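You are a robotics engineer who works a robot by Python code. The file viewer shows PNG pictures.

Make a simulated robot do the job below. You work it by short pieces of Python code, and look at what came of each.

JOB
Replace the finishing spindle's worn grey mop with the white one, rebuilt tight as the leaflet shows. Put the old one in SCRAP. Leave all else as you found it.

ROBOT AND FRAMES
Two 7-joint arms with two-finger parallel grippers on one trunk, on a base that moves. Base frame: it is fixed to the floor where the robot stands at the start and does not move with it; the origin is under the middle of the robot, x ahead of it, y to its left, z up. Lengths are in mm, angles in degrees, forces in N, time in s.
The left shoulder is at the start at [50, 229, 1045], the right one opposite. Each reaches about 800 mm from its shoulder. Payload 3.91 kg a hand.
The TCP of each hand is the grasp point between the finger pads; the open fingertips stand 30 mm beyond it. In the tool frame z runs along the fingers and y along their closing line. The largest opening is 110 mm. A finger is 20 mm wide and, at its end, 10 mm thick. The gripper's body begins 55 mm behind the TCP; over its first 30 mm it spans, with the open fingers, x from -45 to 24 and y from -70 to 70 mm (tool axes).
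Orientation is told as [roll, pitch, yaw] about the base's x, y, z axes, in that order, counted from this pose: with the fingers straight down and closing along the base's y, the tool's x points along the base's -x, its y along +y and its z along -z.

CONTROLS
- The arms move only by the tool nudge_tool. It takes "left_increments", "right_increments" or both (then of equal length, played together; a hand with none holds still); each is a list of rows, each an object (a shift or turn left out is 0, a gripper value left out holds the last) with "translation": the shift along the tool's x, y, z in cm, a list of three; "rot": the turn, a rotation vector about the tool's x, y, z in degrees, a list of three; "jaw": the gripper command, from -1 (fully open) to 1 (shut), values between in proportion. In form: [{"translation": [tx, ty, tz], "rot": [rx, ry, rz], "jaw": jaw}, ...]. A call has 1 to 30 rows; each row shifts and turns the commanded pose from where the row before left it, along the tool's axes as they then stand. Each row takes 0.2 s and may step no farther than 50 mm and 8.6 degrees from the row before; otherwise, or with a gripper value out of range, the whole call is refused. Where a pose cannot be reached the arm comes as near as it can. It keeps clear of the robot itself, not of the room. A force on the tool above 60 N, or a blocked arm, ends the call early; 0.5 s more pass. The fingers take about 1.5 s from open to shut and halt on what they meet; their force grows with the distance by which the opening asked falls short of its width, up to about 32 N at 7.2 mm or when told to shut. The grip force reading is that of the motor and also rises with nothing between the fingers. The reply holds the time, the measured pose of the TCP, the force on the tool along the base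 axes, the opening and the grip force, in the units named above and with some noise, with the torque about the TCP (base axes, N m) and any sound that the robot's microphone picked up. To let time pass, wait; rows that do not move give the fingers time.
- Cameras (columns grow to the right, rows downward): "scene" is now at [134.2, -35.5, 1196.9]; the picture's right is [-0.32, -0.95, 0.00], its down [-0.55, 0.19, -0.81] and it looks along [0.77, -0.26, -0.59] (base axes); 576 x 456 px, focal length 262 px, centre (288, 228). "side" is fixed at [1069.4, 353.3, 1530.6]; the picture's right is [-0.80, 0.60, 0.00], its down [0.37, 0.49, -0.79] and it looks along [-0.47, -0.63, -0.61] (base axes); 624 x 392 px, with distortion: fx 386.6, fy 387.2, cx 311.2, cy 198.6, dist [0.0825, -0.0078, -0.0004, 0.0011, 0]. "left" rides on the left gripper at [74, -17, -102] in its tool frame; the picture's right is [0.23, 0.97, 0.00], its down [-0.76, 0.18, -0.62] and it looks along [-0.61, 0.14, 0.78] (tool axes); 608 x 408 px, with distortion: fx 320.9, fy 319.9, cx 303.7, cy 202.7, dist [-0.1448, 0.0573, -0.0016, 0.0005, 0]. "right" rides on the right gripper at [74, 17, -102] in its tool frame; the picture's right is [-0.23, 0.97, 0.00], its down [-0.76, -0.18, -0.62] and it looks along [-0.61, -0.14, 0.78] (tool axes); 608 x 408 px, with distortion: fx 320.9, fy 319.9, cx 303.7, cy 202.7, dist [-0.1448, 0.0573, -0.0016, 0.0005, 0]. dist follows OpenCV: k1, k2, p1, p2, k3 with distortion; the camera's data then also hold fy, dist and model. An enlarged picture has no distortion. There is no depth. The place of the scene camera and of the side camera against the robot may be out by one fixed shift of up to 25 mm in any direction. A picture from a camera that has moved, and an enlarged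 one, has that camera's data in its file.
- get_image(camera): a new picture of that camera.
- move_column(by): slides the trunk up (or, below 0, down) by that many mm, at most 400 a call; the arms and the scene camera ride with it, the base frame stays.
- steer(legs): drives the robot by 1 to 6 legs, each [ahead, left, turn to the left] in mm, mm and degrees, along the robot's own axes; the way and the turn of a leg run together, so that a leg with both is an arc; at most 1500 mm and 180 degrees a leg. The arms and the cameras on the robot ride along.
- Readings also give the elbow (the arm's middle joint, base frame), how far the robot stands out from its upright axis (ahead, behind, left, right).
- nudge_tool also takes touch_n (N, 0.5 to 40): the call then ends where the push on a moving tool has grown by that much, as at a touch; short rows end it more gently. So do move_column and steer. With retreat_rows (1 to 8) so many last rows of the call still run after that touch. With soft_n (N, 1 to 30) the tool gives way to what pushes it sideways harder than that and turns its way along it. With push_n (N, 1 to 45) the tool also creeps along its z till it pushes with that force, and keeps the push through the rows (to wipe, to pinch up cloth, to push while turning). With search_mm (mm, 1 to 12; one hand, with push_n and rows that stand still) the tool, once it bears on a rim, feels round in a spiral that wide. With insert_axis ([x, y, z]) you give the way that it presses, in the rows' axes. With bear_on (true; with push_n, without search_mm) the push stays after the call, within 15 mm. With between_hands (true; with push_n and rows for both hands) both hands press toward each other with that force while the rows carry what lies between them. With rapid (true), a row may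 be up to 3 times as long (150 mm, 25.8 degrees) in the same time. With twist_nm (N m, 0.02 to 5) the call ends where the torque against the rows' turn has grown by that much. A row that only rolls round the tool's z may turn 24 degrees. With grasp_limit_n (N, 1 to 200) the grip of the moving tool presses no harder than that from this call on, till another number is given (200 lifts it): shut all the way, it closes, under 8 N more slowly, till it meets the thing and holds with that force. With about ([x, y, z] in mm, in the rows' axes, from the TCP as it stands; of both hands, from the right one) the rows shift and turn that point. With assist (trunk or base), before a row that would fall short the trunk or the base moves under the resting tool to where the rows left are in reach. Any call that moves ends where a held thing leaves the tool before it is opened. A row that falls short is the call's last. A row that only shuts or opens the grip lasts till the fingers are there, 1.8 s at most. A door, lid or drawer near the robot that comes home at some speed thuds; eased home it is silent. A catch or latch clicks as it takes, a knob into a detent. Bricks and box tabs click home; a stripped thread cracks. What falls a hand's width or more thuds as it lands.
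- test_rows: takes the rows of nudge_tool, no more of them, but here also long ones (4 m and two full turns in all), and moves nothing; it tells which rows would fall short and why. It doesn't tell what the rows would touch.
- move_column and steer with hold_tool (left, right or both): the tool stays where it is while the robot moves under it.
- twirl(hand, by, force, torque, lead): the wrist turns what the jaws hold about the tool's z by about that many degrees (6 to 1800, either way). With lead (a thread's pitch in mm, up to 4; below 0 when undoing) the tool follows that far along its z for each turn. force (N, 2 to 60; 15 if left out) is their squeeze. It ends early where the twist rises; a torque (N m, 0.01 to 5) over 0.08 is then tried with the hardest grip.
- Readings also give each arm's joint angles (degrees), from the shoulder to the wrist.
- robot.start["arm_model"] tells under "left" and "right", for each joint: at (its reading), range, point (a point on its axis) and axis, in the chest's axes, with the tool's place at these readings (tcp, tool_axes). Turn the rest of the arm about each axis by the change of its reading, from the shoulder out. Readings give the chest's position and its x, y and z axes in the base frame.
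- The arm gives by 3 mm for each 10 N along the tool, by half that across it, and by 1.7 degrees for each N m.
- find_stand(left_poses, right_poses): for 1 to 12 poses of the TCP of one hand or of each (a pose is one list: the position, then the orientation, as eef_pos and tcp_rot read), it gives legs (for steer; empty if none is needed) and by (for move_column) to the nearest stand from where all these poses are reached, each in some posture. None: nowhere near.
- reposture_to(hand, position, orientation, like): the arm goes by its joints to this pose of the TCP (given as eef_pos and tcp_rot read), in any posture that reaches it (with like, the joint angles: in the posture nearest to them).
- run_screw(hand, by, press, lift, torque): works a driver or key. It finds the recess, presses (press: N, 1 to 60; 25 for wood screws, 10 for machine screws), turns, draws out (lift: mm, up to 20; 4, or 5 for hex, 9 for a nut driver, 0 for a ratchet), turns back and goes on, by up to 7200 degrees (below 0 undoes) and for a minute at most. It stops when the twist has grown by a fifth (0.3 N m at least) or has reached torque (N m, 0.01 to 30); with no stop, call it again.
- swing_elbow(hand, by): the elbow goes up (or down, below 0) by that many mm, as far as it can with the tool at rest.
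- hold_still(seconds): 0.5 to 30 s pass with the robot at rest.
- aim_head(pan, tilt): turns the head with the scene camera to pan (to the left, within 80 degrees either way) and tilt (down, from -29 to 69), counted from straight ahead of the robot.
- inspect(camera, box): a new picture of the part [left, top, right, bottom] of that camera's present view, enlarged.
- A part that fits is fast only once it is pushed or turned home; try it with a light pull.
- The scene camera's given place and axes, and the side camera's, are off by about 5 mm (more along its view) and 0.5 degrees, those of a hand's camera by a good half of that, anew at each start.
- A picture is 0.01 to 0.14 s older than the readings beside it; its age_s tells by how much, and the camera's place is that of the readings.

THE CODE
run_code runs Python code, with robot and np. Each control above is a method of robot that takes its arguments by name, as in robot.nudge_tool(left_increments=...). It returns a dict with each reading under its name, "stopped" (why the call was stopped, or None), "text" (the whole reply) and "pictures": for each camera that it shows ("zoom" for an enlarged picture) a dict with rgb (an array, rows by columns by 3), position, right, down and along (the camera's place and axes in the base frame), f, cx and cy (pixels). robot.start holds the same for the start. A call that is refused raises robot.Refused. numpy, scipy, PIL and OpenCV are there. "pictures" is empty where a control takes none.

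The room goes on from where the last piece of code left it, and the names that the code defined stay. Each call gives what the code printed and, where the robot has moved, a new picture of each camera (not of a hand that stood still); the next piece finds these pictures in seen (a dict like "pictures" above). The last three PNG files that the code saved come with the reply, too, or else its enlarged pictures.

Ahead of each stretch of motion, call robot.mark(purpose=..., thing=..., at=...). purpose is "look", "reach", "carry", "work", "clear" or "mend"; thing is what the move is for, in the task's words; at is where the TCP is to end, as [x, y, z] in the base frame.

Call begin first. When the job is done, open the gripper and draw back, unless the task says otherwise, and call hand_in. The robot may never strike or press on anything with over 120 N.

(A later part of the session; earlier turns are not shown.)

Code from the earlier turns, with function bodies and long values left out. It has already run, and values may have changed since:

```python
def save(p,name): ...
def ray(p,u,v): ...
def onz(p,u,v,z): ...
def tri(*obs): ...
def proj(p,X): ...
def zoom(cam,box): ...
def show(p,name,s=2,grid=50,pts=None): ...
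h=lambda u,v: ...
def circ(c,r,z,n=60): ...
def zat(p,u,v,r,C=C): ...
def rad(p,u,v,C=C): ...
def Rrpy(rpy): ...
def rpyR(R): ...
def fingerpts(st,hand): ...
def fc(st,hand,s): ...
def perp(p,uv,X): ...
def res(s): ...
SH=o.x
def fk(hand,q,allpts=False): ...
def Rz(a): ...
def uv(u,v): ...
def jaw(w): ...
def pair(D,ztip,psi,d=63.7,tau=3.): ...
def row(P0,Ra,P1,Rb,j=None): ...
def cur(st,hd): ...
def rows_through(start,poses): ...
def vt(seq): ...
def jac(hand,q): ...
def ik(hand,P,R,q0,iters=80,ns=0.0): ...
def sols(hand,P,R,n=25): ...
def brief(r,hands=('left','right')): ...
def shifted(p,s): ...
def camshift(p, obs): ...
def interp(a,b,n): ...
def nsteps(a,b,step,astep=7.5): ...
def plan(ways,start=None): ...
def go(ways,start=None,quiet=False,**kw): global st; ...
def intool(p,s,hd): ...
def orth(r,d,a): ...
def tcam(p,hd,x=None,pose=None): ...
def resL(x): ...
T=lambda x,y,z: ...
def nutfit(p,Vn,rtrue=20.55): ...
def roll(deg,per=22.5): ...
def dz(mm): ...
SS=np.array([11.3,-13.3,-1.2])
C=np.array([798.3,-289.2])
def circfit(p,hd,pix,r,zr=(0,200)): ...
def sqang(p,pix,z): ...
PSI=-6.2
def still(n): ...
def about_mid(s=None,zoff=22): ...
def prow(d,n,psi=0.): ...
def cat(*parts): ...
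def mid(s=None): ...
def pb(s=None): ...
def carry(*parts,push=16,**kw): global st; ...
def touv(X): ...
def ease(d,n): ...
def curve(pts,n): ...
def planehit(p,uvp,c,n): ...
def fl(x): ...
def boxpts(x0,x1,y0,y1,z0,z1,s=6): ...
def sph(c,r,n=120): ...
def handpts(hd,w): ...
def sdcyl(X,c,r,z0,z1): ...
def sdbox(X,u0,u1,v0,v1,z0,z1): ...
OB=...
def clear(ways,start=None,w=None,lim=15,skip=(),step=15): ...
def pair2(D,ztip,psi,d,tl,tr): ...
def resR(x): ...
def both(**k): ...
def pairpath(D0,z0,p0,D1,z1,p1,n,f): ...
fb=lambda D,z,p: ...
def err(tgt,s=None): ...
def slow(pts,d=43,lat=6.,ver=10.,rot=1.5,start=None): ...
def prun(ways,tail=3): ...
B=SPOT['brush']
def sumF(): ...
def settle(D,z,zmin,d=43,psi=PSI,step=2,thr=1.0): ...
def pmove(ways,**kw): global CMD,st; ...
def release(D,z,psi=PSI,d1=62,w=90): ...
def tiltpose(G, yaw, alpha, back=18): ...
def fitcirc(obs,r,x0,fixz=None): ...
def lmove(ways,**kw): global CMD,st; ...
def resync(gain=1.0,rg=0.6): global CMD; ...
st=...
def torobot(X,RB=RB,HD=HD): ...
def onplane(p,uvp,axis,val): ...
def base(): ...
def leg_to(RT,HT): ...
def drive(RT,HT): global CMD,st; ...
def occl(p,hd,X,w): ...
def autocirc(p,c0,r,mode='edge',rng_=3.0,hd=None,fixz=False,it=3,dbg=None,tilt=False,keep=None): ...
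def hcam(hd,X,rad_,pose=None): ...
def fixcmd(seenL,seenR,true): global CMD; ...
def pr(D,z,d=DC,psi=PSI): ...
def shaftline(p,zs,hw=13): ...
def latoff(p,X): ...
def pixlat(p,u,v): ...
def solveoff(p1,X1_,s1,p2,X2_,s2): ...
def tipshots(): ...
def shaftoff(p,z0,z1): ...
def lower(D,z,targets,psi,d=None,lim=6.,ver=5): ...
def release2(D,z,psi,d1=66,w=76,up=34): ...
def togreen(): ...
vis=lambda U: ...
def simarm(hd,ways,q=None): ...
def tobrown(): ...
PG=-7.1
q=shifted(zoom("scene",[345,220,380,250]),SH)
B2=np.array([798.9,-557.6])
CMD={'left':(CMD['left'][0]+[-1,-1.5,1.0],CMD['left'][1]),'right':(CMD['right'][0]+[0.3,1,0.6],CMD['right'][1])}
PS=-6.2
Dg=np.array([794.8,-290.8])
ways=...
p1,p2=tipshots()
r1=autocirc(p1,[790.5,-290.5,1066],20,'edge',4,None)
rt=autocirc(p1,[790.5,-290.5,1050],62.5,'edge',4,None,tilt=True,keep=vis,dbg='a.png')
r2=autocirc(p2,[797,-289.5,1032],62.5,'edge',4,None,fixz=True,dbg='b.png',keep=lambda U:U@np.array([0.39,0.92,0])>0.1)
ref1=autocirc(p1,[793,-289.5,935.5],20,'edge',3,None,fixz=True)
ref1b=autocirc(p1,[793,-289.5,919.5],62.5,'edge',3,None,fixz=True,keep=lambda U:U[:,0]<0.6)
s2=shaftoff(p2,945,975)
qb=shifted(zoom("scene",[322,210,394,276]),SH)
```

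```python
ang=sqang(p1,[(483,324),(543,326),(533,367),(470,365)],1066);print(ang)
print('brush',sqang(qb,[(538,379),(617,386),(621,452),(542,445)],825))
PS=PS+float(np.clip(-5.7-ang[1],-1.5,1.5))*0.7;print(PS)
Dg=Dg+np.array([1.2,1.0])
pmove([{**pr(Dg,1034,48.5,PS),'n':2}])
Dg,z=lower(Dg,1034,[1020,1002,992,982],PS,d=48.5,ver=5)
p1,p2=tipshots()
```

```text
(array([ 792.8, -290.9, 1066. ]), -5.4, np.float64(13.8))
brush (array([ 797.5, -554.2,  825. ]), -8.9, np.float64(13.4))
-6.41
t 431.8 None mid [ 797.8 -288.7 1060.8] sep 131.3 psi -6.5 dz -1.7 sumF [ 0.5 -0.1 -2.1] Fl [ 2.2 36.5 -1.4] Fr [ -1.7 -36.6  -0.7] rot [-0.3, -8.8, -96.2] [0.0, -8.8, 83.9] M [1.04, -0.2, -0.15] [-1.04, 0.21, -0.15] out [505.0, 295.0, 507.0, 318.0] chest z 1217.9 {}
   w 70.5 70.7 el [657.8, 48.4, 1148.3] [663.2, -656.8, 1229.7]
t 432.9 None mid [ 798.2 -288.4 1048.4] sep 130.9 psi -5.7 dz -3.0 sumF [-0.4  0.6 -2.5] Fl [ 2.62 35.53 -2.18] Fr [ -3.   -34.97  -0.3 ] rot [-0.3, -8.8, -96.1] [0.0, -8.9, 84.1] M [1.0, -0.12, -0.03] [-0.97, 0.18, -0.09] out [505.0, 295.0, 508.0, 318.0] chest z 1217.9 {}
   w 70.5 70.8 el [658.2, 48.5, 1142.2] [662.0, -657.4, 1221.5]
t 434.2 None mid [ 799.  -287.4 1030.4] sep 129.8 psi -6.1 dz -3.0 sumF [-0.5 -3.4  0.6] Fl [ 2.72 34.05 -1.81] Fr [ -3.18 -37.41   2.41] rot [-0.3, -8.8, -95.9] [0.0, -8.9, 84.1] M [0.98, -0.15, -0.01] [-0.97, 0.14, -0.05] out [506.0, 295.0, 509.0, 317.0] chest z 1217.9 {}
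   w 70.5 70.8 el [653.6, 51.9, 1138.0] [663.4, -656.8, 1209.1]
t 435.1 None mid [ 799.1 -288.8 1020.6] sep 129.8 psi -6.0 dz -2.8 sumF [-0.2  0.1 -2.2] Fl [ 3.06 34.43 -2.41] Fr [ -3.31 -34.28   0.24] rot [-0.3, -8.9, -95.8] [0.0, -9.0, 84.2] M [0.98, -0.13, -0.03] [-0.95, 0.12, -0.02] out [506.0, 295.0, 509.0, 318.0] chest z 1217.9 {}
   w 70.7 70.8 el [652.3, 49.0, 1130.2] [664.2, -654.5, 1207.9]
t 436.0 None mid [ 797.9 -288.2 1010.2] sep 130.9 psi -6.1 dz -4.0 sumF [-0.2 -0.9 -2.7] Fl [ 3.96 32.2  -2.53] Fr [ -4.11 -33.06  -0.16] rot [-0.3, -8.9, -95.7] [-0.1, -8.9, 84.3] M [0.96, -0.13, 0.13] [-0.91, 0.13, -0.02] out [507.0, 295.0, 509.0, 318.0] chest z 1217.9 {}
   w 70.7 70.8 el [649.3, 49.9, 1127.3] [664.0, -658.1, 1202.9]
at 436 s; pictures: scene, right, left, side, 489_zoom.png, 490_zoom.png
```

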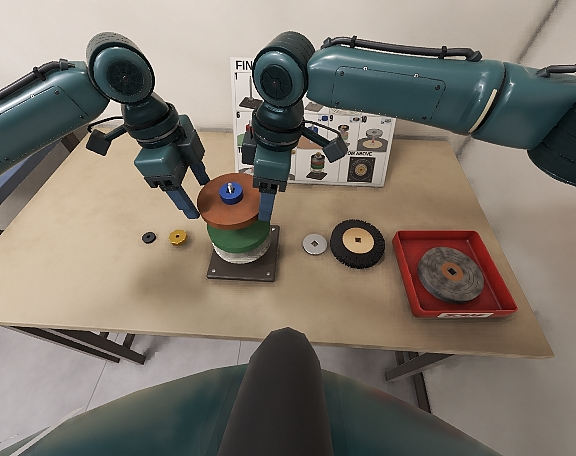

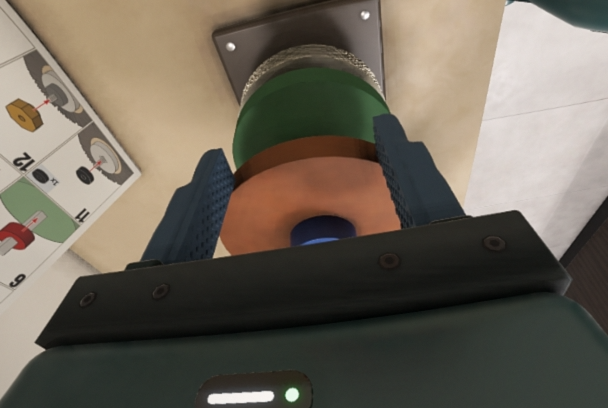

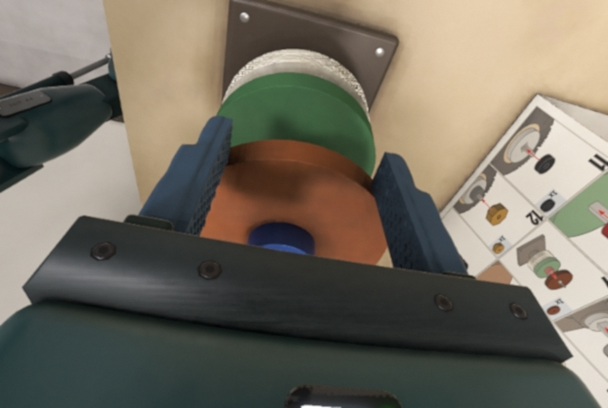

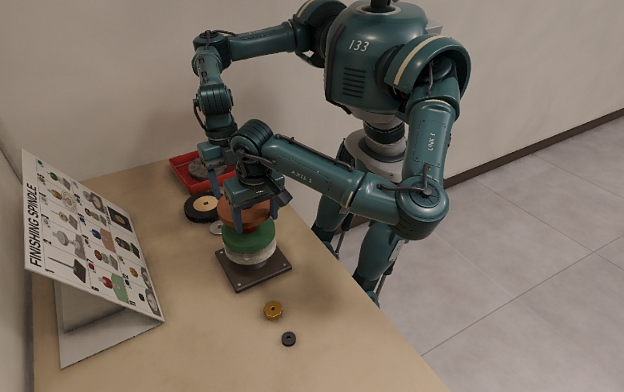

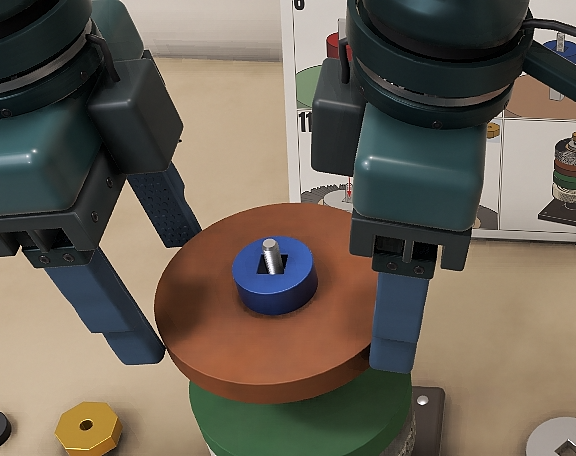

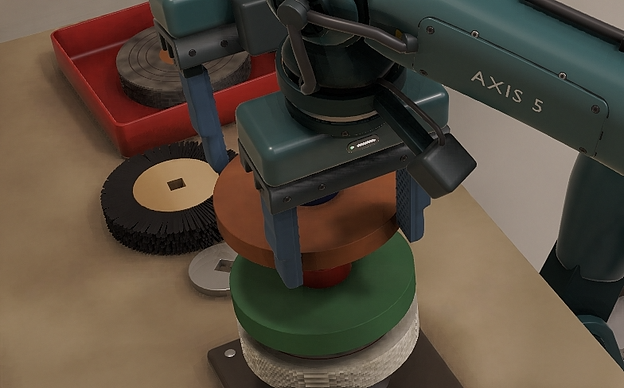

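```python
Dg,z=lower(Dg,z,[945],PS,d=48.5,ver=7)
if sumF()[2]<5: z=settle(Dg,z,934,d=48.5,psi=PS,step=3,thr=3)
print(z)
p1=shifted(zoom("scene",[195,165,285,255]),SH)
t=np.linspace(0,2*np.pi,40)
pts=list(proj(p1,np.c_[C[0]-5+20*np.cos(t),C[1]+20*np.sin(t),966.5+0*t]))+list(proj(p1,np.array([[C[0]-5,C[1],1019.5],[C[0]-5,C[1],997.8]])))
show(p1,'a.png',grid=0,pts=np.array(pts))
p2=shifted(zoom("side",[205,175,295,275]),SS);show(p2,'b.png',grid=0)
```

```text
t 437.7 None mid [ 798.6 -288.2  972.8] sep 131.5 psi -5.5 dz -4.9 sumF [ 3.9 -1.8 -0.2] Fl [ 5.94 30.4  -0.86] Fr [ -2.07 -32.2    0.65] rot [0.0, -9.0, -95.7] [-0.2, -9.1, 84.3] M [0.85, -0.15, 0.08] [-0.95, 0.09, 0.04] out [506.0, 295.0, 510.0, 318.0] chest z 1222.0 {}
   w 70.7 70.9 el [640.0, 55.1, 1115.2] [662.0, -656.2, 1186.0]
t 438.7 None mid [ 797.8 -288.8  970.7] sep 129.4 psi -6.3 dz -4.0 sumF [ 1.5 -2.8  0.5] Fl [ 6.08 30.93 -0.5 ] Fr [ -4.62 -33.69   1.01] rot [-0.2, -8.9, -95.6] [-0.3, -8.9, 84.4] M [0.83, -0.01, 0.33] [-0.94, -0.02, -0.02] out [506.0, 295.0, 510.0, 318.0] chest z 1222.0 {}
   w 70.7 70.9 el [641.3, 49.5, 1111.2] [663.0, -651.6, 1184.9]
t 439.6 None mid [ 797.8 -289.   970. ] sep 129.9 psi -6.6 dz -2.7 sumF [0.5 0.2 9.5] Fl [ 4.19 32.99  6.04] Fr [ -3.67 -32.82   3.5 ] rot [0.0, -9.3, -96.0] [-0.2, -9.3, 84.1] M [0.86, -0.01, 0.12] [-0.85, 0.01, -0.01] out [506.0, 295.0, 510.0, 319.0] chest z 1221.8 {}
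   w 70.7 70.9 el [641.3, 49.5, 1111.2] [659.6, -657.1, 1182.7]
939
at 440 s; pictures: scene, right, left, side, a.png, b.png
```

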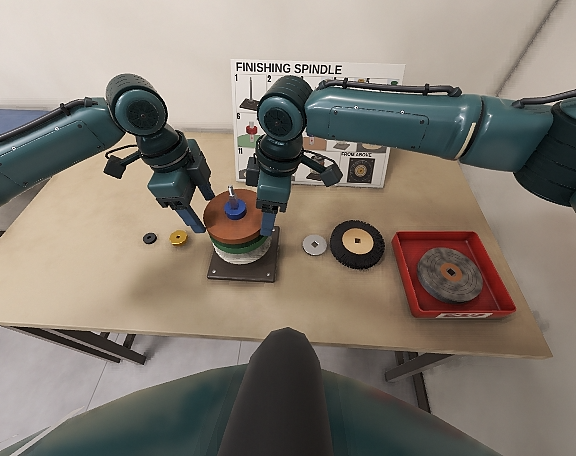

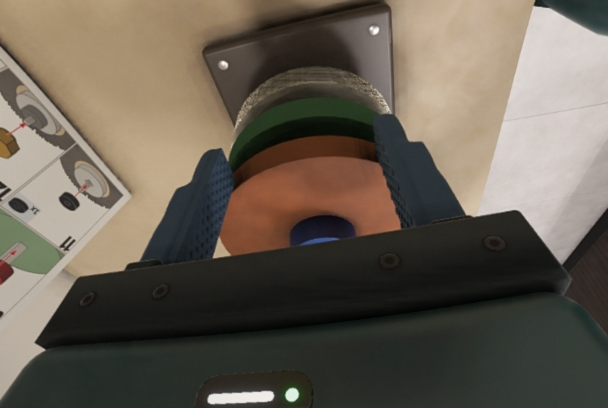

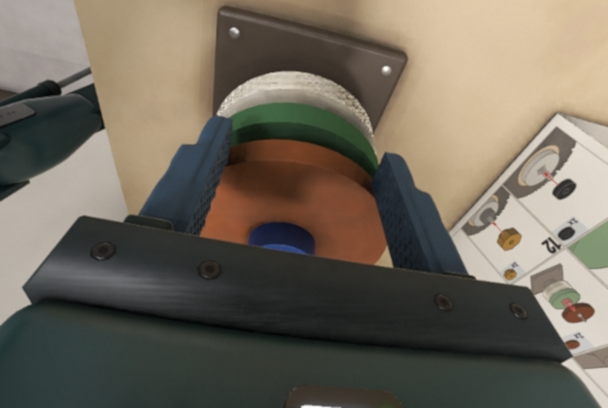

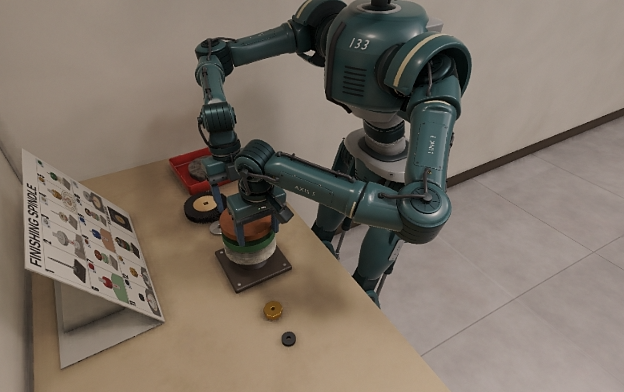

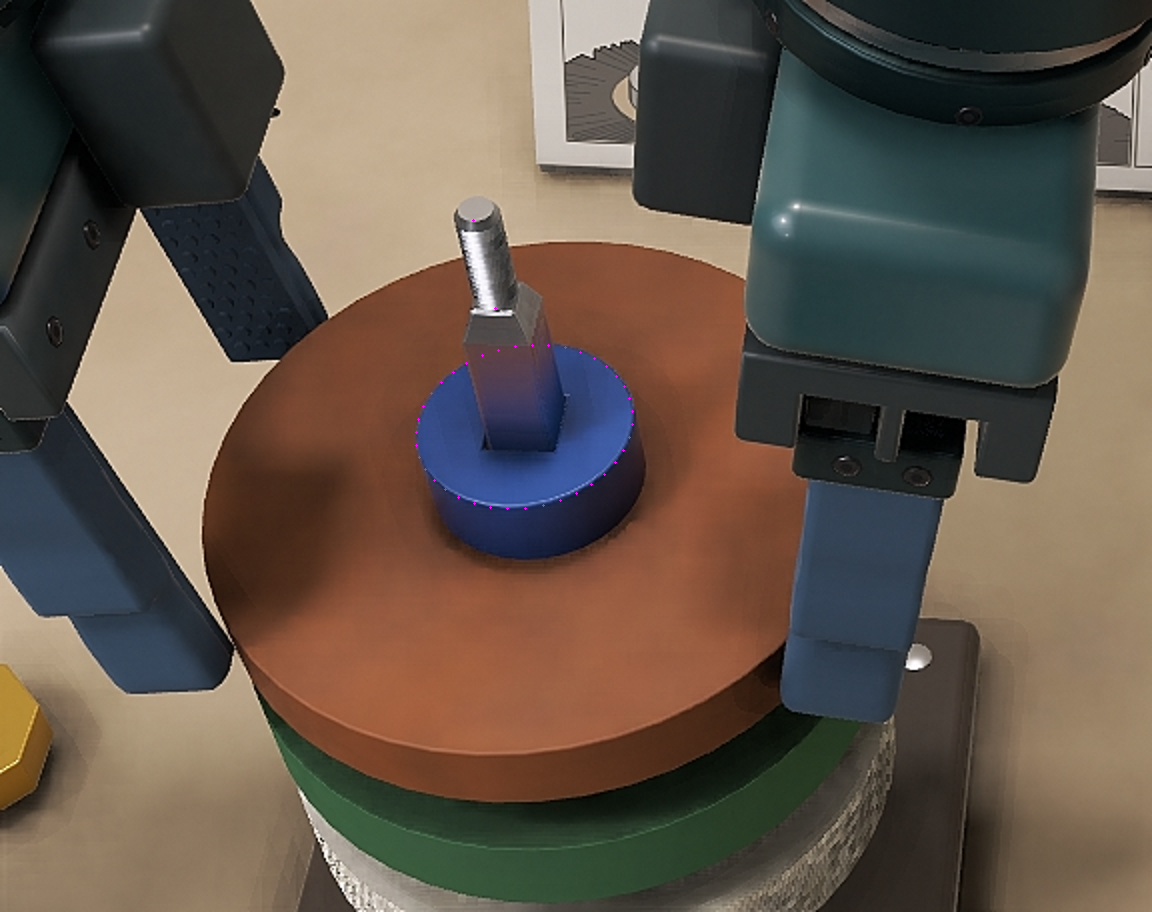

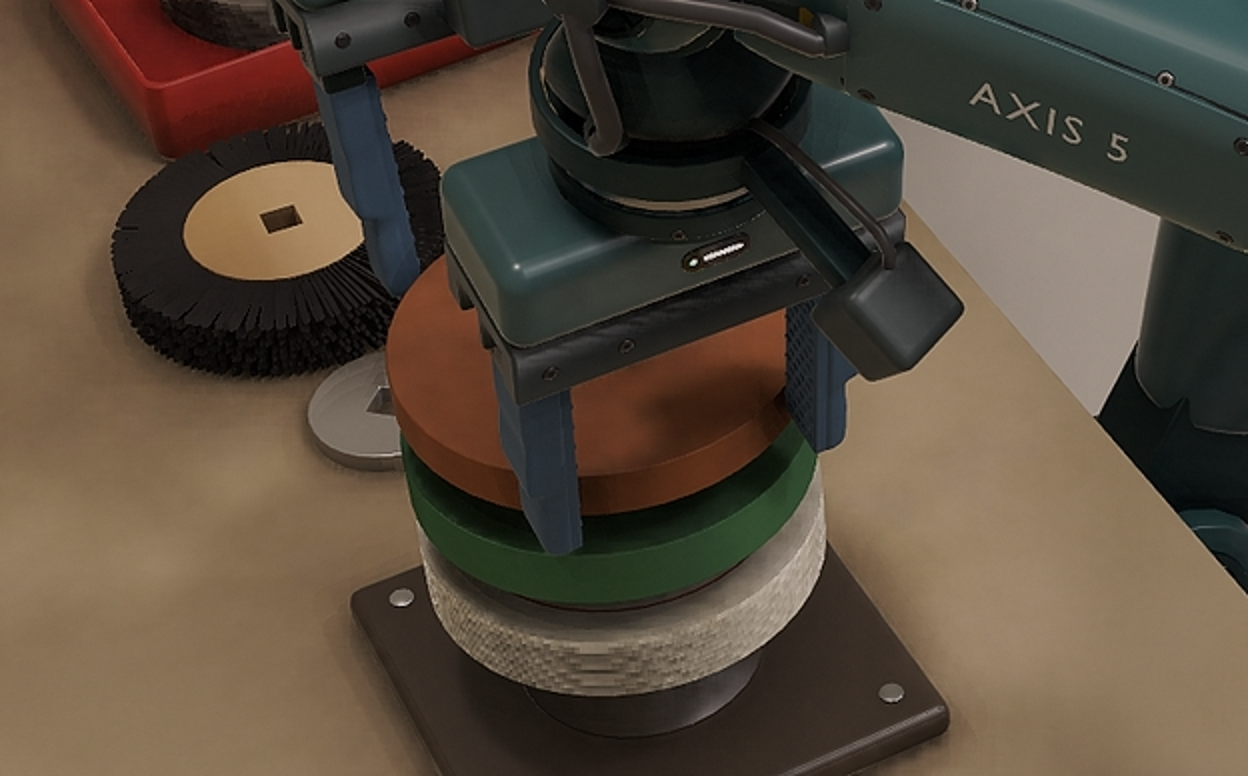

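```python
B=np.array([802.8,-553.7]);PG=-8.9
OB['stack']=lambda X:sdcyl(X,C,62.5,860,951)
OB['spacer']=lambda X:sdcyl(X,C,20,860,967)
OB['brush']=lambda X:sdcyl(X,B,63,800,825)
def tobrush():
    return [{**pr(uv(1,-8),1015,69,PSI),'n':1,'w':{'left':70,'right':70}},{**pr(uv(3,-28),1036,69,PSI),'n':1},{**pr(uv(6,-80),1038,68,PSI),'n':2},{**pr(uv(14,-150),1018,67,-7),'n':2},{**pr(uv(25,-230),945,67,-8),'n':3},{**pr(B+[0,3],885,67,PG),'n':2},{**pr(B+[0,0],868,67,PG),'n':1},{**pr(B,845,67,PG),'n':2},{**pr(B,845,67,PG),'n':1}]
print(clear(tobrush(),pr(C,978,67,PS),70,lim=22))
robot.mark(purpose="clear",thing="brown disc",at=[798.3,-289.2,1008])
release2(Dg,z,PS,66,80,40)
if not st['stopped']:
    err(CMD);resync(1.0,0.8)
    robot.mark(purpose="reach",thing="brush wheel",at=[B[0],B[1],838])
    pmove(tobrush())
    err(CMD)
    HP={}
    for hd in('left','right'):
        HP[hd]=p=hcam(hd,np.r_[B,825],45);show(p,hd+'.png',grid=0)
```

```text
{('left', 'cam', 'stack'): (3.2, 7), ('right', 'finger', 'trayL'): (13.4, 7), ('right', 'finger', 'trayB'): (10.5, 7)}
t 441.7 None mid [ 795.3 -289.4 1008.1] sep 138.1 psi -8.2 dz -3.0 sumF [ 1.7  0.  -0.1] Fl [ 0.6 -0.1  0.1] Fr [ 1.1  0.1 -0.2] rot [0.1, -12.3, -96.4] [0.0, -12.1, 83.8] M [0.0, -0.01, 0.01] [0.01, 0.01, -0.01] out [503.0, 295.0, 517.0, 332.0] chest z 1221.5 {}
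   w 79.9 79.7 el [639.7, 58.8, 1125.6] [659.6, -670.2, 1199.3]
  err left [ 1.  -3.4 -1.7] [-0.3 -0.1  0. ]
  err right [-2.2  5.5  1.3] [ 0.1 -0.   0.2]
t 445.1 None mid [ 802.  -552.4  874.7] sep 149.4 psi -7.6 dz 1.0 sumF [-0.6 -1.6 -0.7] Fl [-0.5 -1.  -0.3] Fr [-0.1 -0.6 -0.4] rot [-0.2, -12.0, -98.7] [0.1, -12.2, 80.6] M [0.0, 0.01, 0.0] [-0.01, 0.01, 0.0] out [543.0, 295.0, 295.0, 509.0] chest z 1214.4 {}
   w 70.0 70.0 el [687.7, -170.8, 1073.2] [545.0, -830.1, 1144.9]
  err left [-2.2  2.9  0.9] [0.  0.2 0.2]
  err right [ 0.7 -0.4 -0.1] [ 0.2  0.1 -0.5]
at 445 s; pictures: scene, right, left, side, left.png, right.png
```

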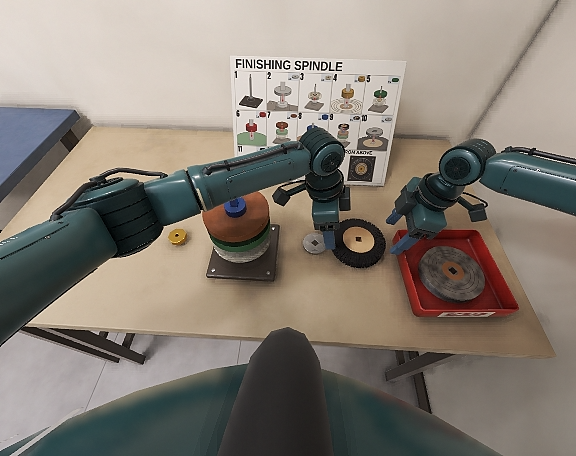

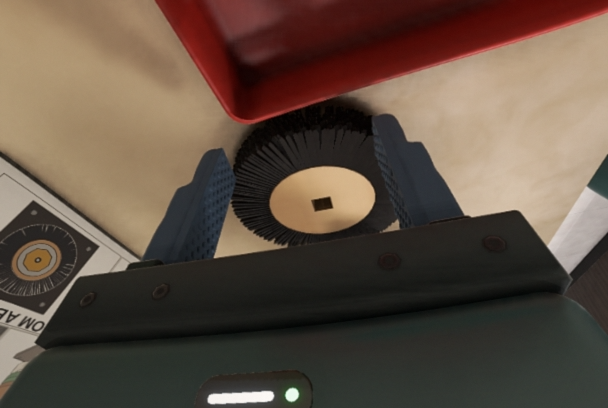

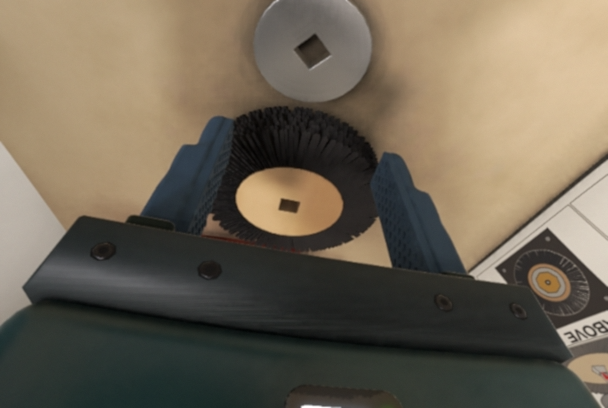

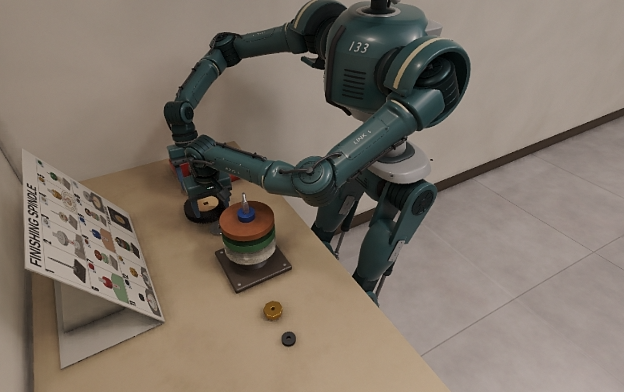

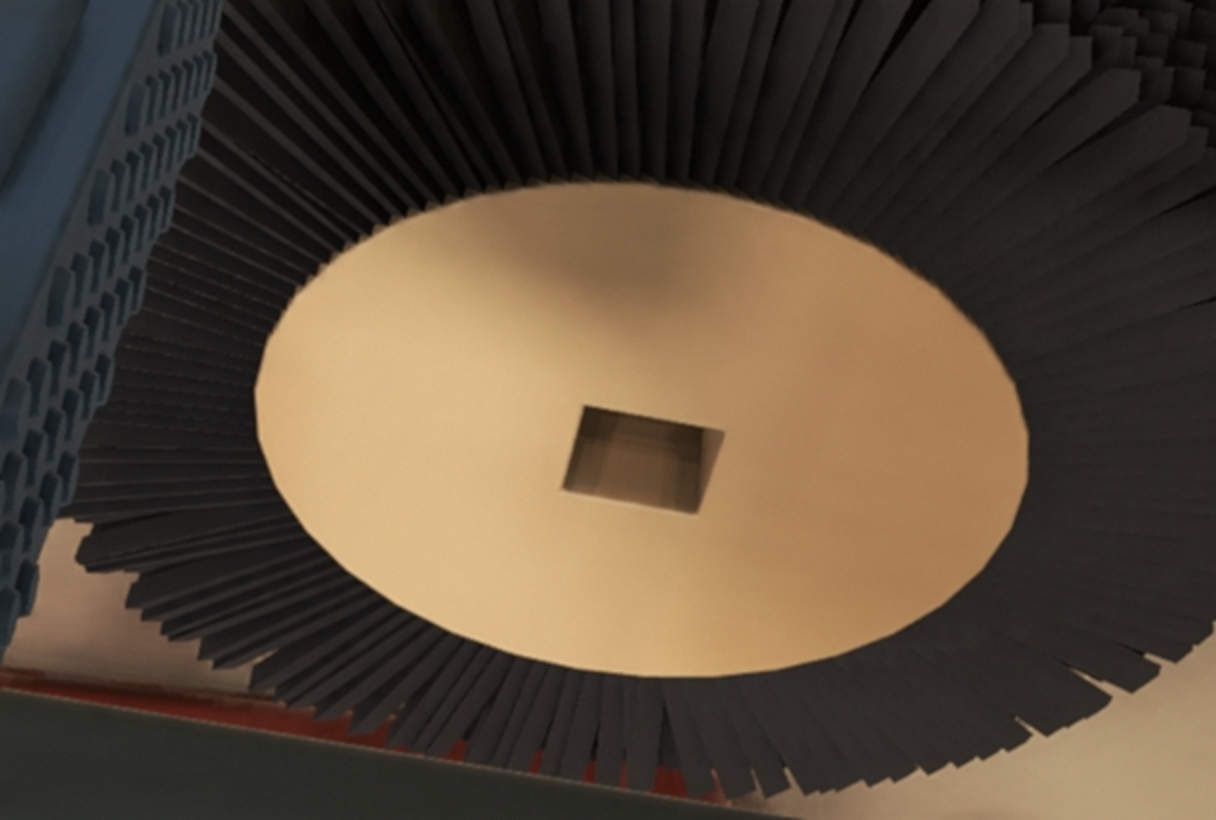

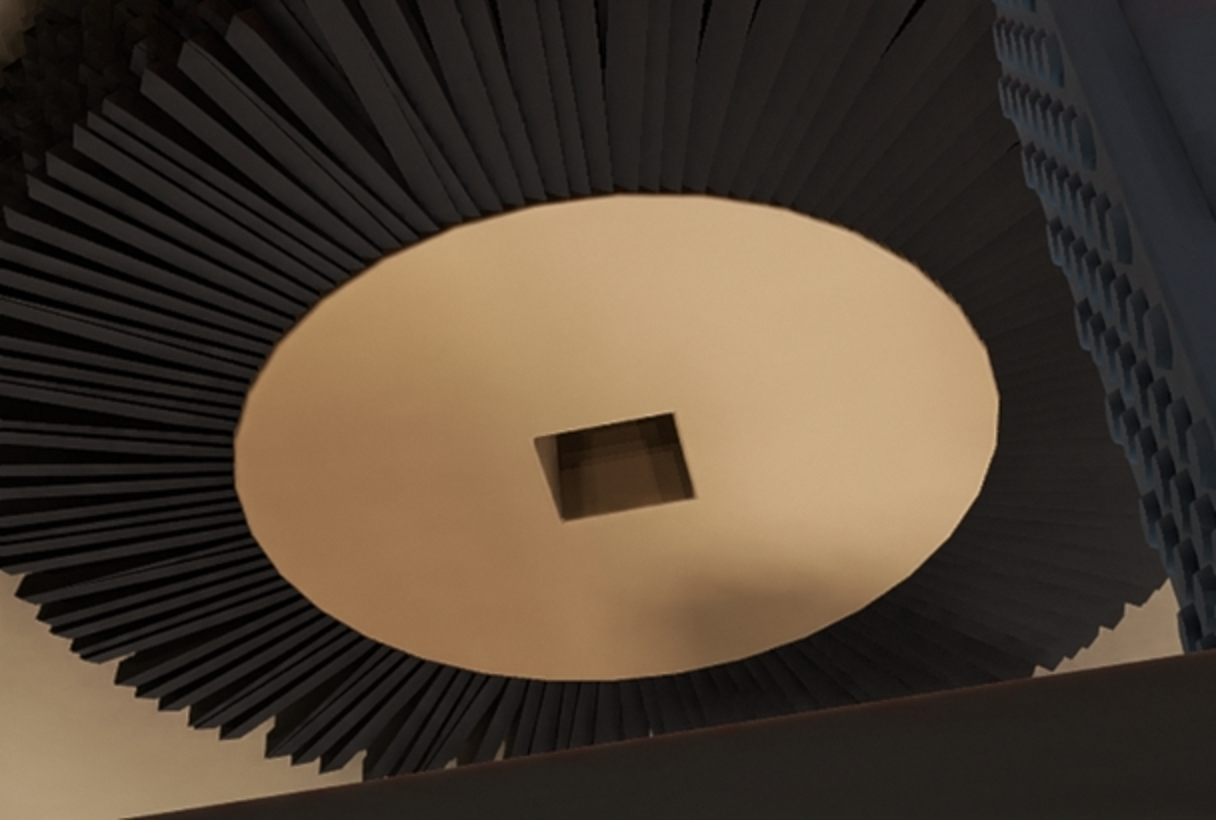

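```python
p2=shifted(zoom("side",[190,160,270,230]),SS)
P,R=cur(st,'left');cpt=P+R@[82,-19,-112]
show(p2,'a.png',grid=0,pts=proj(p2,P+handpts('left',70)['cam']@R.T))
p1=shifted(zoom("scene",[240,165,330,245]),SH)
show(p1,'b.png',grid=0,pts=proj(p1,P+handpts('left',70)['cam']@R.T+[-5.3,-0.7,0]))
for hd in('left','right'):
    print(hd,autocirc(HP[hd],[B[0],B[1],825],35,'edge',6,None,fixz=True))
print(sqang(HP['left'],[(583,405),(725,430),(697,514),(562,490)],825),sqang(HP['right'],[(534,438),(674,411),(696,498),(563,521)],825))
for r_ in(34,35,36,37):print(r_,[autocirc(HP[hd],[B[0],B[1],825],r_,'edge',6,None) for hd in HP])
for tau_ in(12,8,6):
  for ps_ in(-8.9,-11):
    TAU=tau_;print(tau_,ps_,clear([pr(B,811,66,ps_)],pr(B,845,66,ps_),70,lim=22,skip=('brush','table')))
TAU=12
```

```text
left (array([ 805.4, -553. ,  825. ]), 68, 120)
right (array([ 802.6, -552.5,  825. ]), 80, 120)
(array([ 805.7, -553.3,  825. ]), -8.3, np.float64(12.9)) (array([ 802.3, -552.3,  825. ]), -8.5, np.float64(13.0))
34 [(array([ 805.9, -546.8,  830.2]), 120, 120), (array([ 800.7, -558.5,  830.1]), 119, 120)]
35 [(array([ 805.7, -551.5,  826.4]), 120, 120), (array([ 801.9, -553.9,  826.3]), 118, 120)]
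36 [(array([ 805.6, -556.2,  822.7]), 119, 120), (array([ 803.2, -549.3,  822.4]), 118, 120)]
37 [(array([ 805.5, -560.9,  818.9]), 119, 120), (array([ 804.4, -544.7,  818.5]), 118, 120)]
12 -8.9 {('left', 'cam', 'stack'): (-1.1, 0), ('right', 'finger', 'trayL'): (7.3, 0), ('right', 'finger', 'trayB'): (4.1, 0), ('left', 'finger', 'flange'): (4.3, 0)}
12 -11 {('left', 'cam', 'stack'): (0.0, 0), ('right', 'finger', 'trayL'): (8.6, 0), ('right', 'finger', 'trayB'): (2.9, 0), ('left', 'finger', 'flange'): (1.5, 0)}
8 -8.9 {('left', 'cam', 'stack'): (7.3, 0), ('right', 'finger', 'trayL'): (9.3, 0), ('right', 'finger', 'trayB'): (6.2, 0), ('left', 'finger', 'flange'): (4.3, 0)}
8 -11 {('left', 'cam', 'stack'): (8.4, 0), ('right', 'finger', 'trayL'): (9.6, 0), ('right', 'finger', 'trayB'): (5.0, 0), ('left', 'finger', 'flange'): (1.7, 0)}
6 -8.9 {('left', 'cam', 'stack'): (11.6, 0), ('right', 'finger', 'trayL'): (10.3, 0), ('right', 'finger', 'trayB'): (7.2, 0), ('left', 'finger', 'flange'): (4.4, 0)}
6 -11 {('left', 'cam', 'stack'): (12.8, 0), ('right', 'finger', 'trayL'): (10.3, 0), ('right', 'finger', 'trayB'): (6.1, 0), ('left', 'finger', 'flange'): (2.0, 0)}
at 445 s; pictures: a.png, b.png
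```

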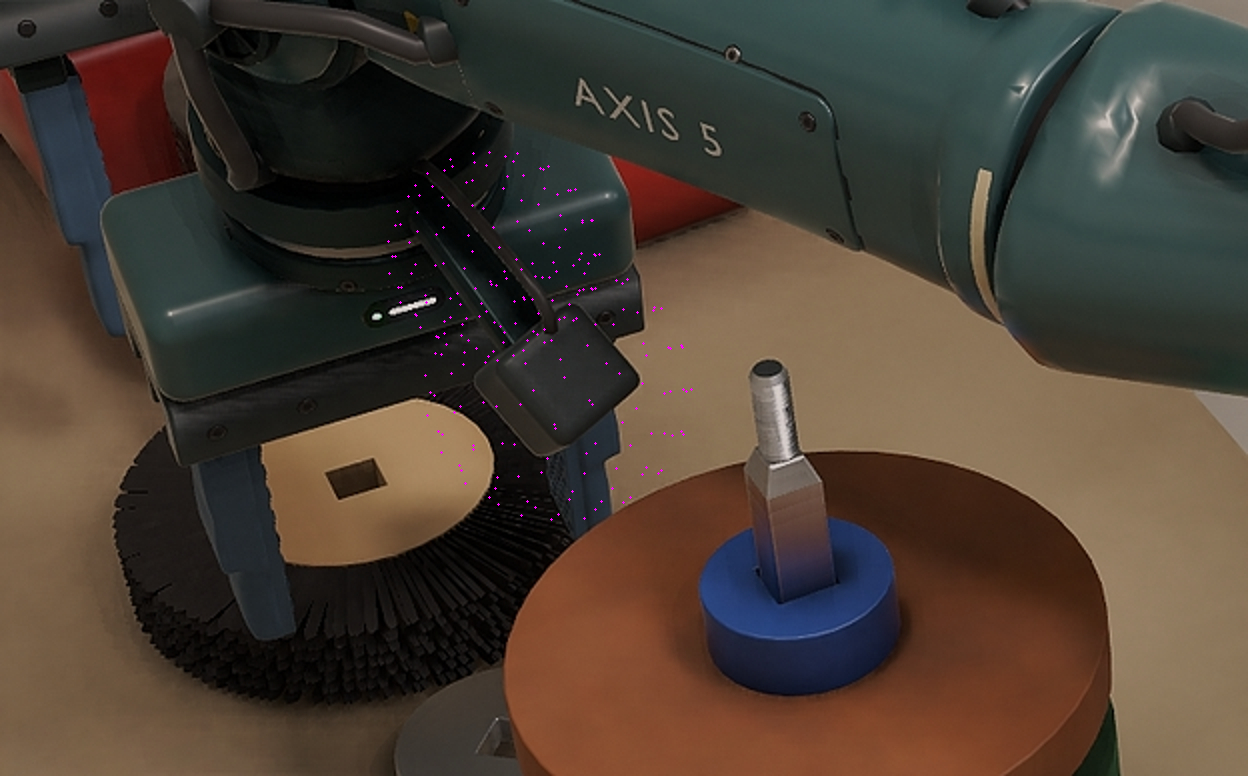

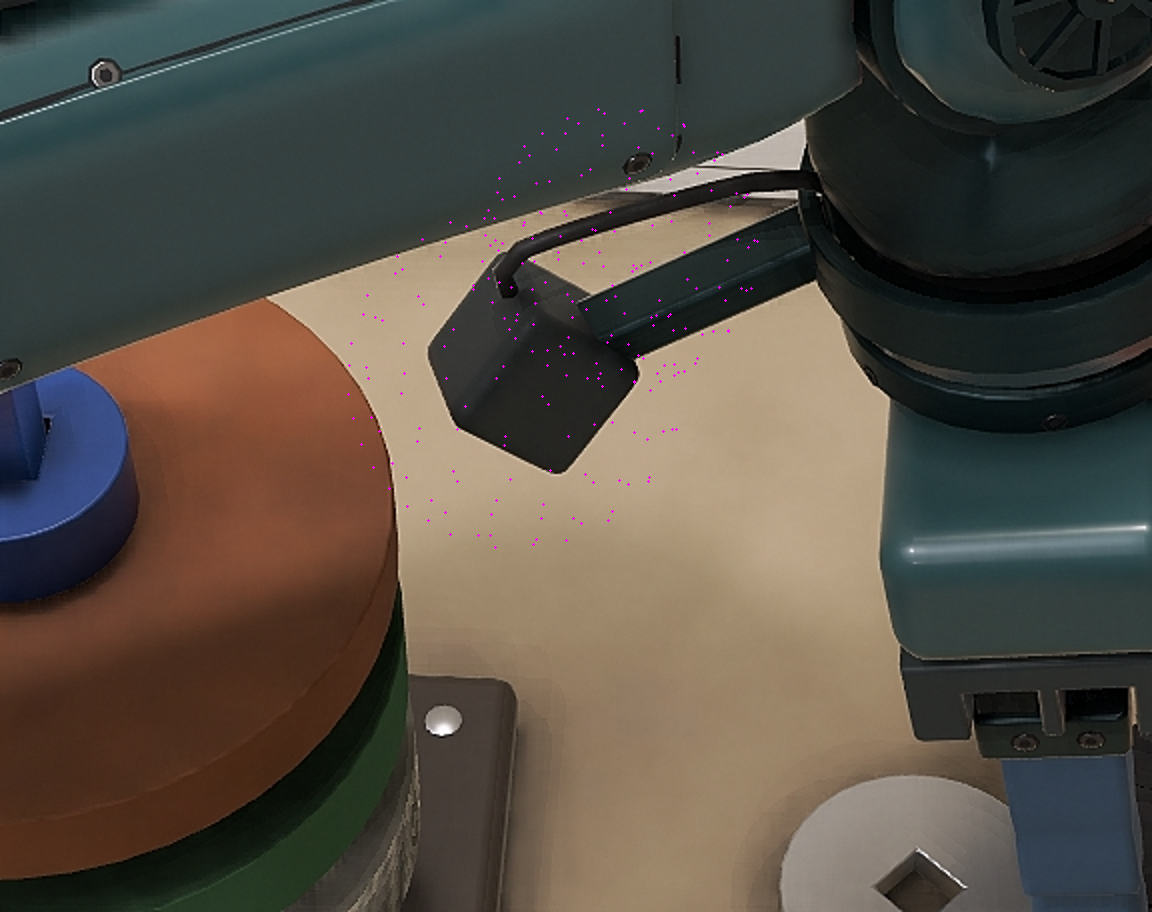

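```python
B=np.array([802.8,-553.2]);TAU=10;PG=-8.8
fixcmd(np.array([805.6,-552.7,825.3]),np.array([802.2,-552.7,825.3]),[B[0],B[1],825.3])
CHP=np.array(st['chest position']);CHR=np.array(st['chest axes']).T
def foredist(hd,pose):
    q=np.array(st[hd+'_joint angles'],float)
    for P,R in interp(cur(st,hd),pose,4): q,e,pts=ik(hd,CHR.T@(P-CHP),CHR.T@R,q)
    W_=CHP+pts@CHR.T;a,b=W_[3],W_[5];X=np.r_[C,1019.5];t=np.clip((X-a)@(b-a)/((b-a)@(b-a)),0,1);return np.linalg.norm(a+t*(b-a)-X).round(1),t.round(2),a.round(),b.round()
print(foredist('left',cur(st,'left')),foredist('left',pr(B,811,66,PG)['left']),foredist('left',pr(B,811,60,PG)['left']))
```

```text
(np.float64(66.2), np.float64(0.53), array([ 688., -169., 1071.]), array([ 818., -439., 1061.])) (np.float64(62.2), np.float64(0.5), array([ 680., -186., 1063.]), array([ 819., -450., 1028.])) (np.float64(65.8), np.float64(0.48), array([ 680., -192., 1064.]), array([ 818., -456., 1028.]))
at 445 s; pictures: none, as the robot has not moved
```

```python
robot.mark(purpose="reach",thing="brush wheel",at=[B[0],B[1],840])
pmove([{**pr(B,830,66.5,PG),'n':2},{**pr(B,811,66.5,PG),'n':3},{**pr(B,811,66.5,PG),'n':1}],touch_n=7)
if not st['stopped']:
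    pmove([{**pr(B,811,62,PG),'n':1},{**pr(B,811,55,PG),'n':3},{**pr(B,811.5,48,PG),'n':3},{**pr(B,811.5,48,PG),'n':2}])
err(CMD)
p1=shifted(zoom("scene",[270,180,420,290]),SH)
p2=shifted(zoom("side",[170,165,260,240]),SS)
```

```text
t 446.9 None mid [ 804.2 -552.   841.6] sep 145.9 psi -8.9 dz -1.5 sumF [-0.3 -0.1  1.3] Fl [ 0.2 -0.1  0.5] Fr [-0.5  0.   0.8] rot [-0.2, -9.8, -98.9] [-0.2, -10.3, 80.8] M [0.0, -0.01, 0.01] [0.0, 0.02, 0.0] out [546.0, 295.0, 295.0, 499.0] chest z 1214.4 {}
   w 70.0 70.0 el [681.4, -184.8, 1062.3] [551.8, -818.3, 1128.5]
t 448.8 None mid [ 805.  -552.6  840.9] sep 130.3 psi -9.0 dz 0.0 sumF [-1.7  0.7  5.2] Fl [ 0.88 19.55  3.75] Fr [ -2.56 -18.82   1.48] rot [-0.5, -8.1, -98.9] [-0.1, -8.3, 81.7] M [0.54, 0.03, -0.07] [-0.56, -0.03, -0.14] out [548.0, 295.0, 295.0, 490.0] chest z 1214.4 {}
   w 70.6 70.8 el [679.4, -201.0, 1068.1] [560.1, -809.6, 1128.8]
  err left [ 4.  12.3 -0.1] [2.  0.2 0.5]
  err right [ -0.2 -11.2  -0.1] [-1.7  0.1 -0.7]
at 449 s; pictures: scene, right, left, side, 516_zoom.png, 517_zoom.png
```

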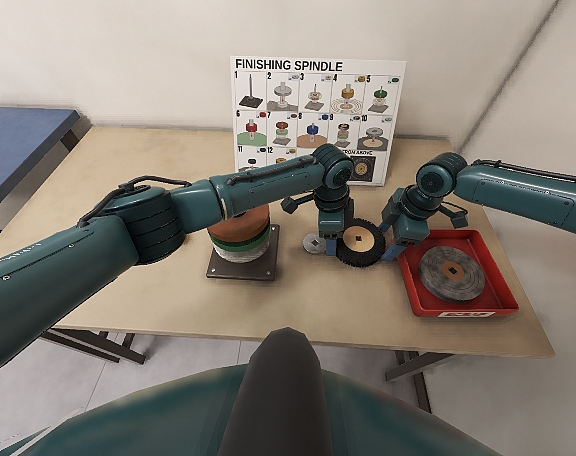

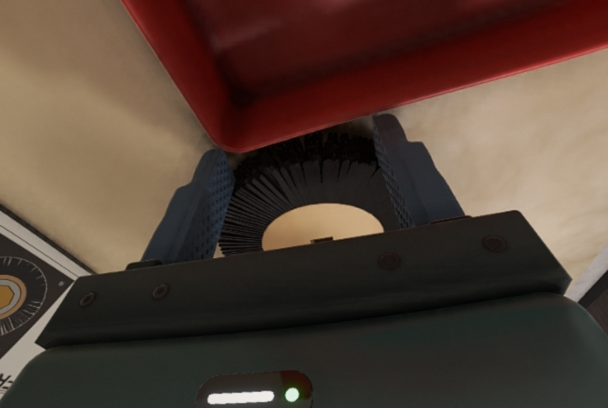

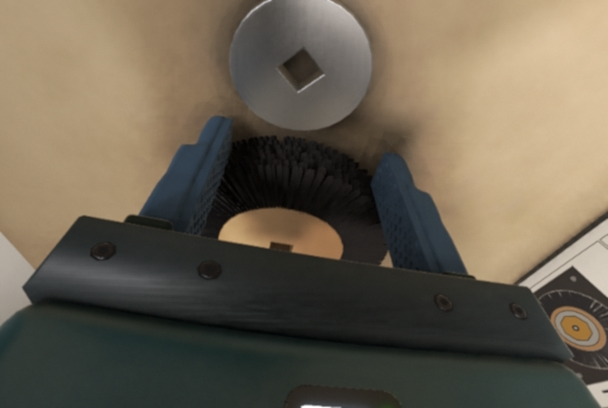

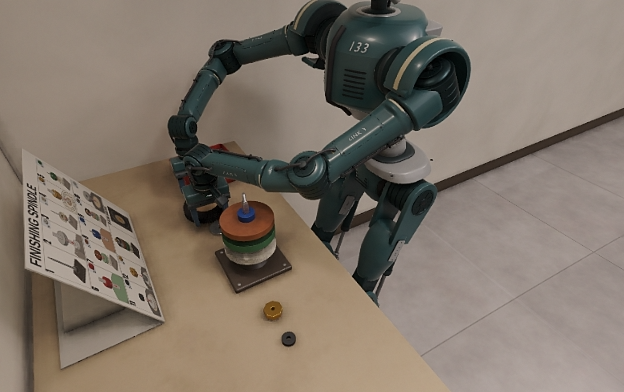

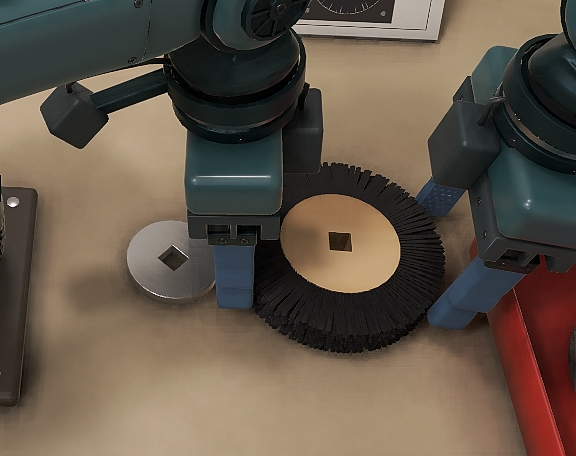

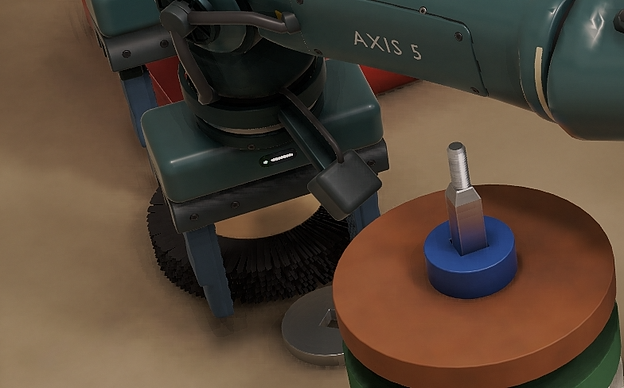

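```python
DB=43.5
robot.mark(purpose="carry",thing="brush wheel",at=[C[0],C[1],1006])
pmove([{**pr(B,812,DB,PG),'n':2},{**pr(B,816,DB,PG),'n':1},{**pr(B,832,DB,PG),'n':3},{**pr(B,832,DB,PG),'n':3}])
p1=shifted(zoom("scene",[310,195,410,280]),SH)
p2=shifted(zoom("side",[170,165,245,230]),SS)
```

```text
t 450.7 None mid [ 805.7 -551.6  859.9] sep 129.2 psi -9.6 dz -3.4 sumF [-0.4 -0.1 -1.2] Fl [ 1.77 26.34 -1.81] Fr [ -2.17 -26.4    0.63] rot [-0.6, -7.0, -99.2] [0.0, -7.3, 81.5] M [0.79, -0.04, -0.3] [-0.74, 0.08, 0.08] out [549.0, 295.0, 295.0, 493.0] chest z 1214.4 {}
   w 71.3 70.8 el [683.5, -199.7, 1075.2] [557.7, -811.9, 1135.6]
at 451 s; pictures: scene, right, left, side, 521_zoom.png, 522_zoom.png
```

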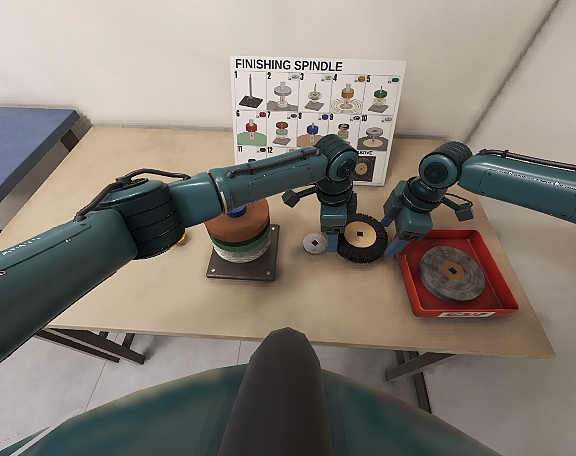

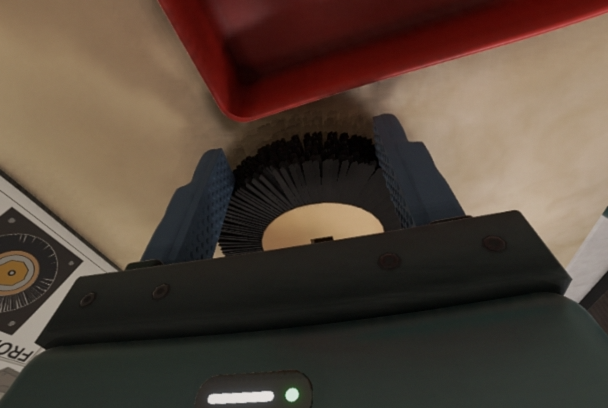

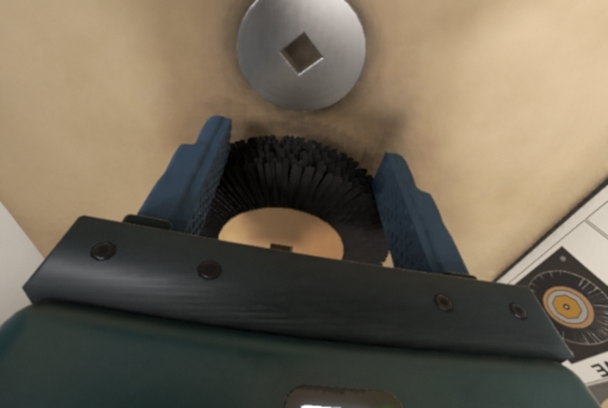

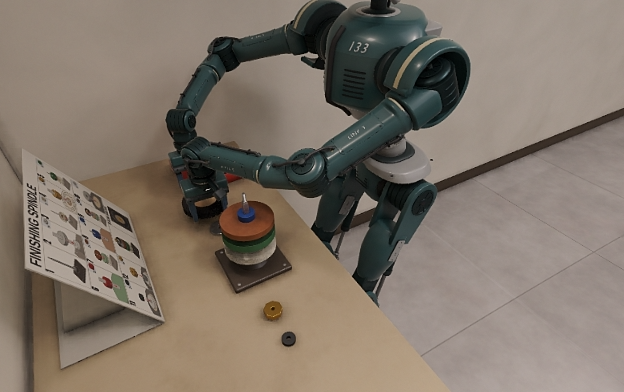

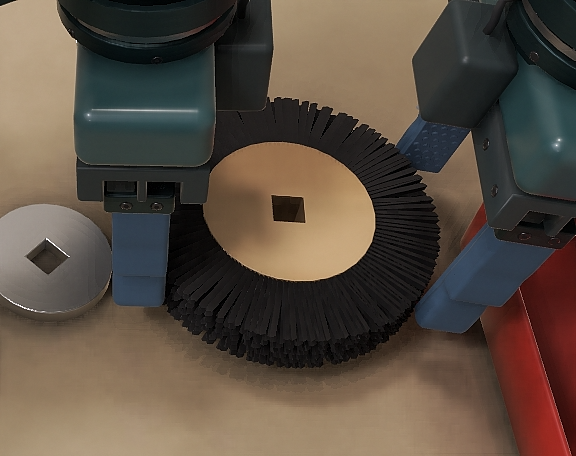

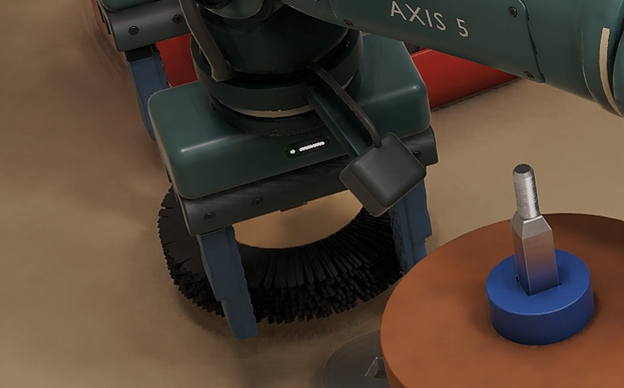

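```python
TOE={'left':-1.2,'right':1.3}
PS=-5.8
Dg=np.array([793.8,-290.8])
w1=slow([(B,832,PG),(B,900,PG),(uv(28,-245),960,-8.3),(uv(18,-200),1020,-7.6),(uv(9,-145),1047,-7)],d=DB,lat=6,ver=11)
print(len(w1),clear(w1,None,70,lim=18,skip=('brush',)))
ok=prun(w1[:-1],tail=0)
if ok:
    ok=prun(slow([(uv(9,-145),1047,-7),(Dg+[-1,-12],1047,PS),(Dg,1044,PS)],d=44.5,lat=6.5,ver=11),tail=3);z=1044
p1,p2=tipshots()
```

```text
33 {'hands': (27.0, 0)}
t 454.5 None mid [ 802.  -522.2 1006.3] sep 129.6 psi -8.0 dz -3.0 sumF [-0.8  0.1 -1.3] Fl [ 3.2 33.1 -1.4] Fr [ -4.  -33.    0.1] rot [-0.6, -6.5, -98.9] [0.1, -7.2, 82.2] M [0.96, -0.14, -0.45] [-0.96, 0.08, 0.19] out [540.0, 295.0, 300.0, 495.0] chest z 1214.1 {}
   w 71.6 71.1 el [712.6, -160.6, 1129.7] [571.3, -812.2, 1195.7]
t 458.0 None mid [ 793.8 -435.8 1075.1] sep 129.4 psi -7.7 dz 0.8 sumF [ 1.2  0.6 -0.8] Fl [ 3.8 36.2 -0.9] Fr [ -2.6 -35.6   0.1] rot [-0.5, -6.5, -98.2] [0.1, -6.9, 83.4] M [1.03, -0.22, -0.25] [-1.02, 0.21, -0.02] out [521.0, 295.0, 382.0, 441.0] chest z 1216.7 {}
   w 72.1 71.2 el [715.2, -82.0, 1166.0] [613.2, -769.5, 1231.2]
t 463.5 None mid [ 798.6 -290.6 1073.8] sep 126.5 psi -5.7 dz 6.2 sumF [ 0.4  0.2 -1. ] Fl [ 5.   32.73  0.9 ] Fr [ -4.58 -32.56  -1.85] rot [-0.3, -7.1, -95.9] [0.1, -6.9, 85.0] M [0.93, -0.07, 0.06] [-0.92, 0.08, 0.16] out [507.0, 295.0, 505.0, 311.0] chest z 1212.9 {}
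   w 72.5 71.9 el [664.9, 46.3, 1169.7] [665.9, -648.6, 1235.8]
at 464 s; pictures: scene, right, left, side, 530_zoom.png, 531_zoom.png
```

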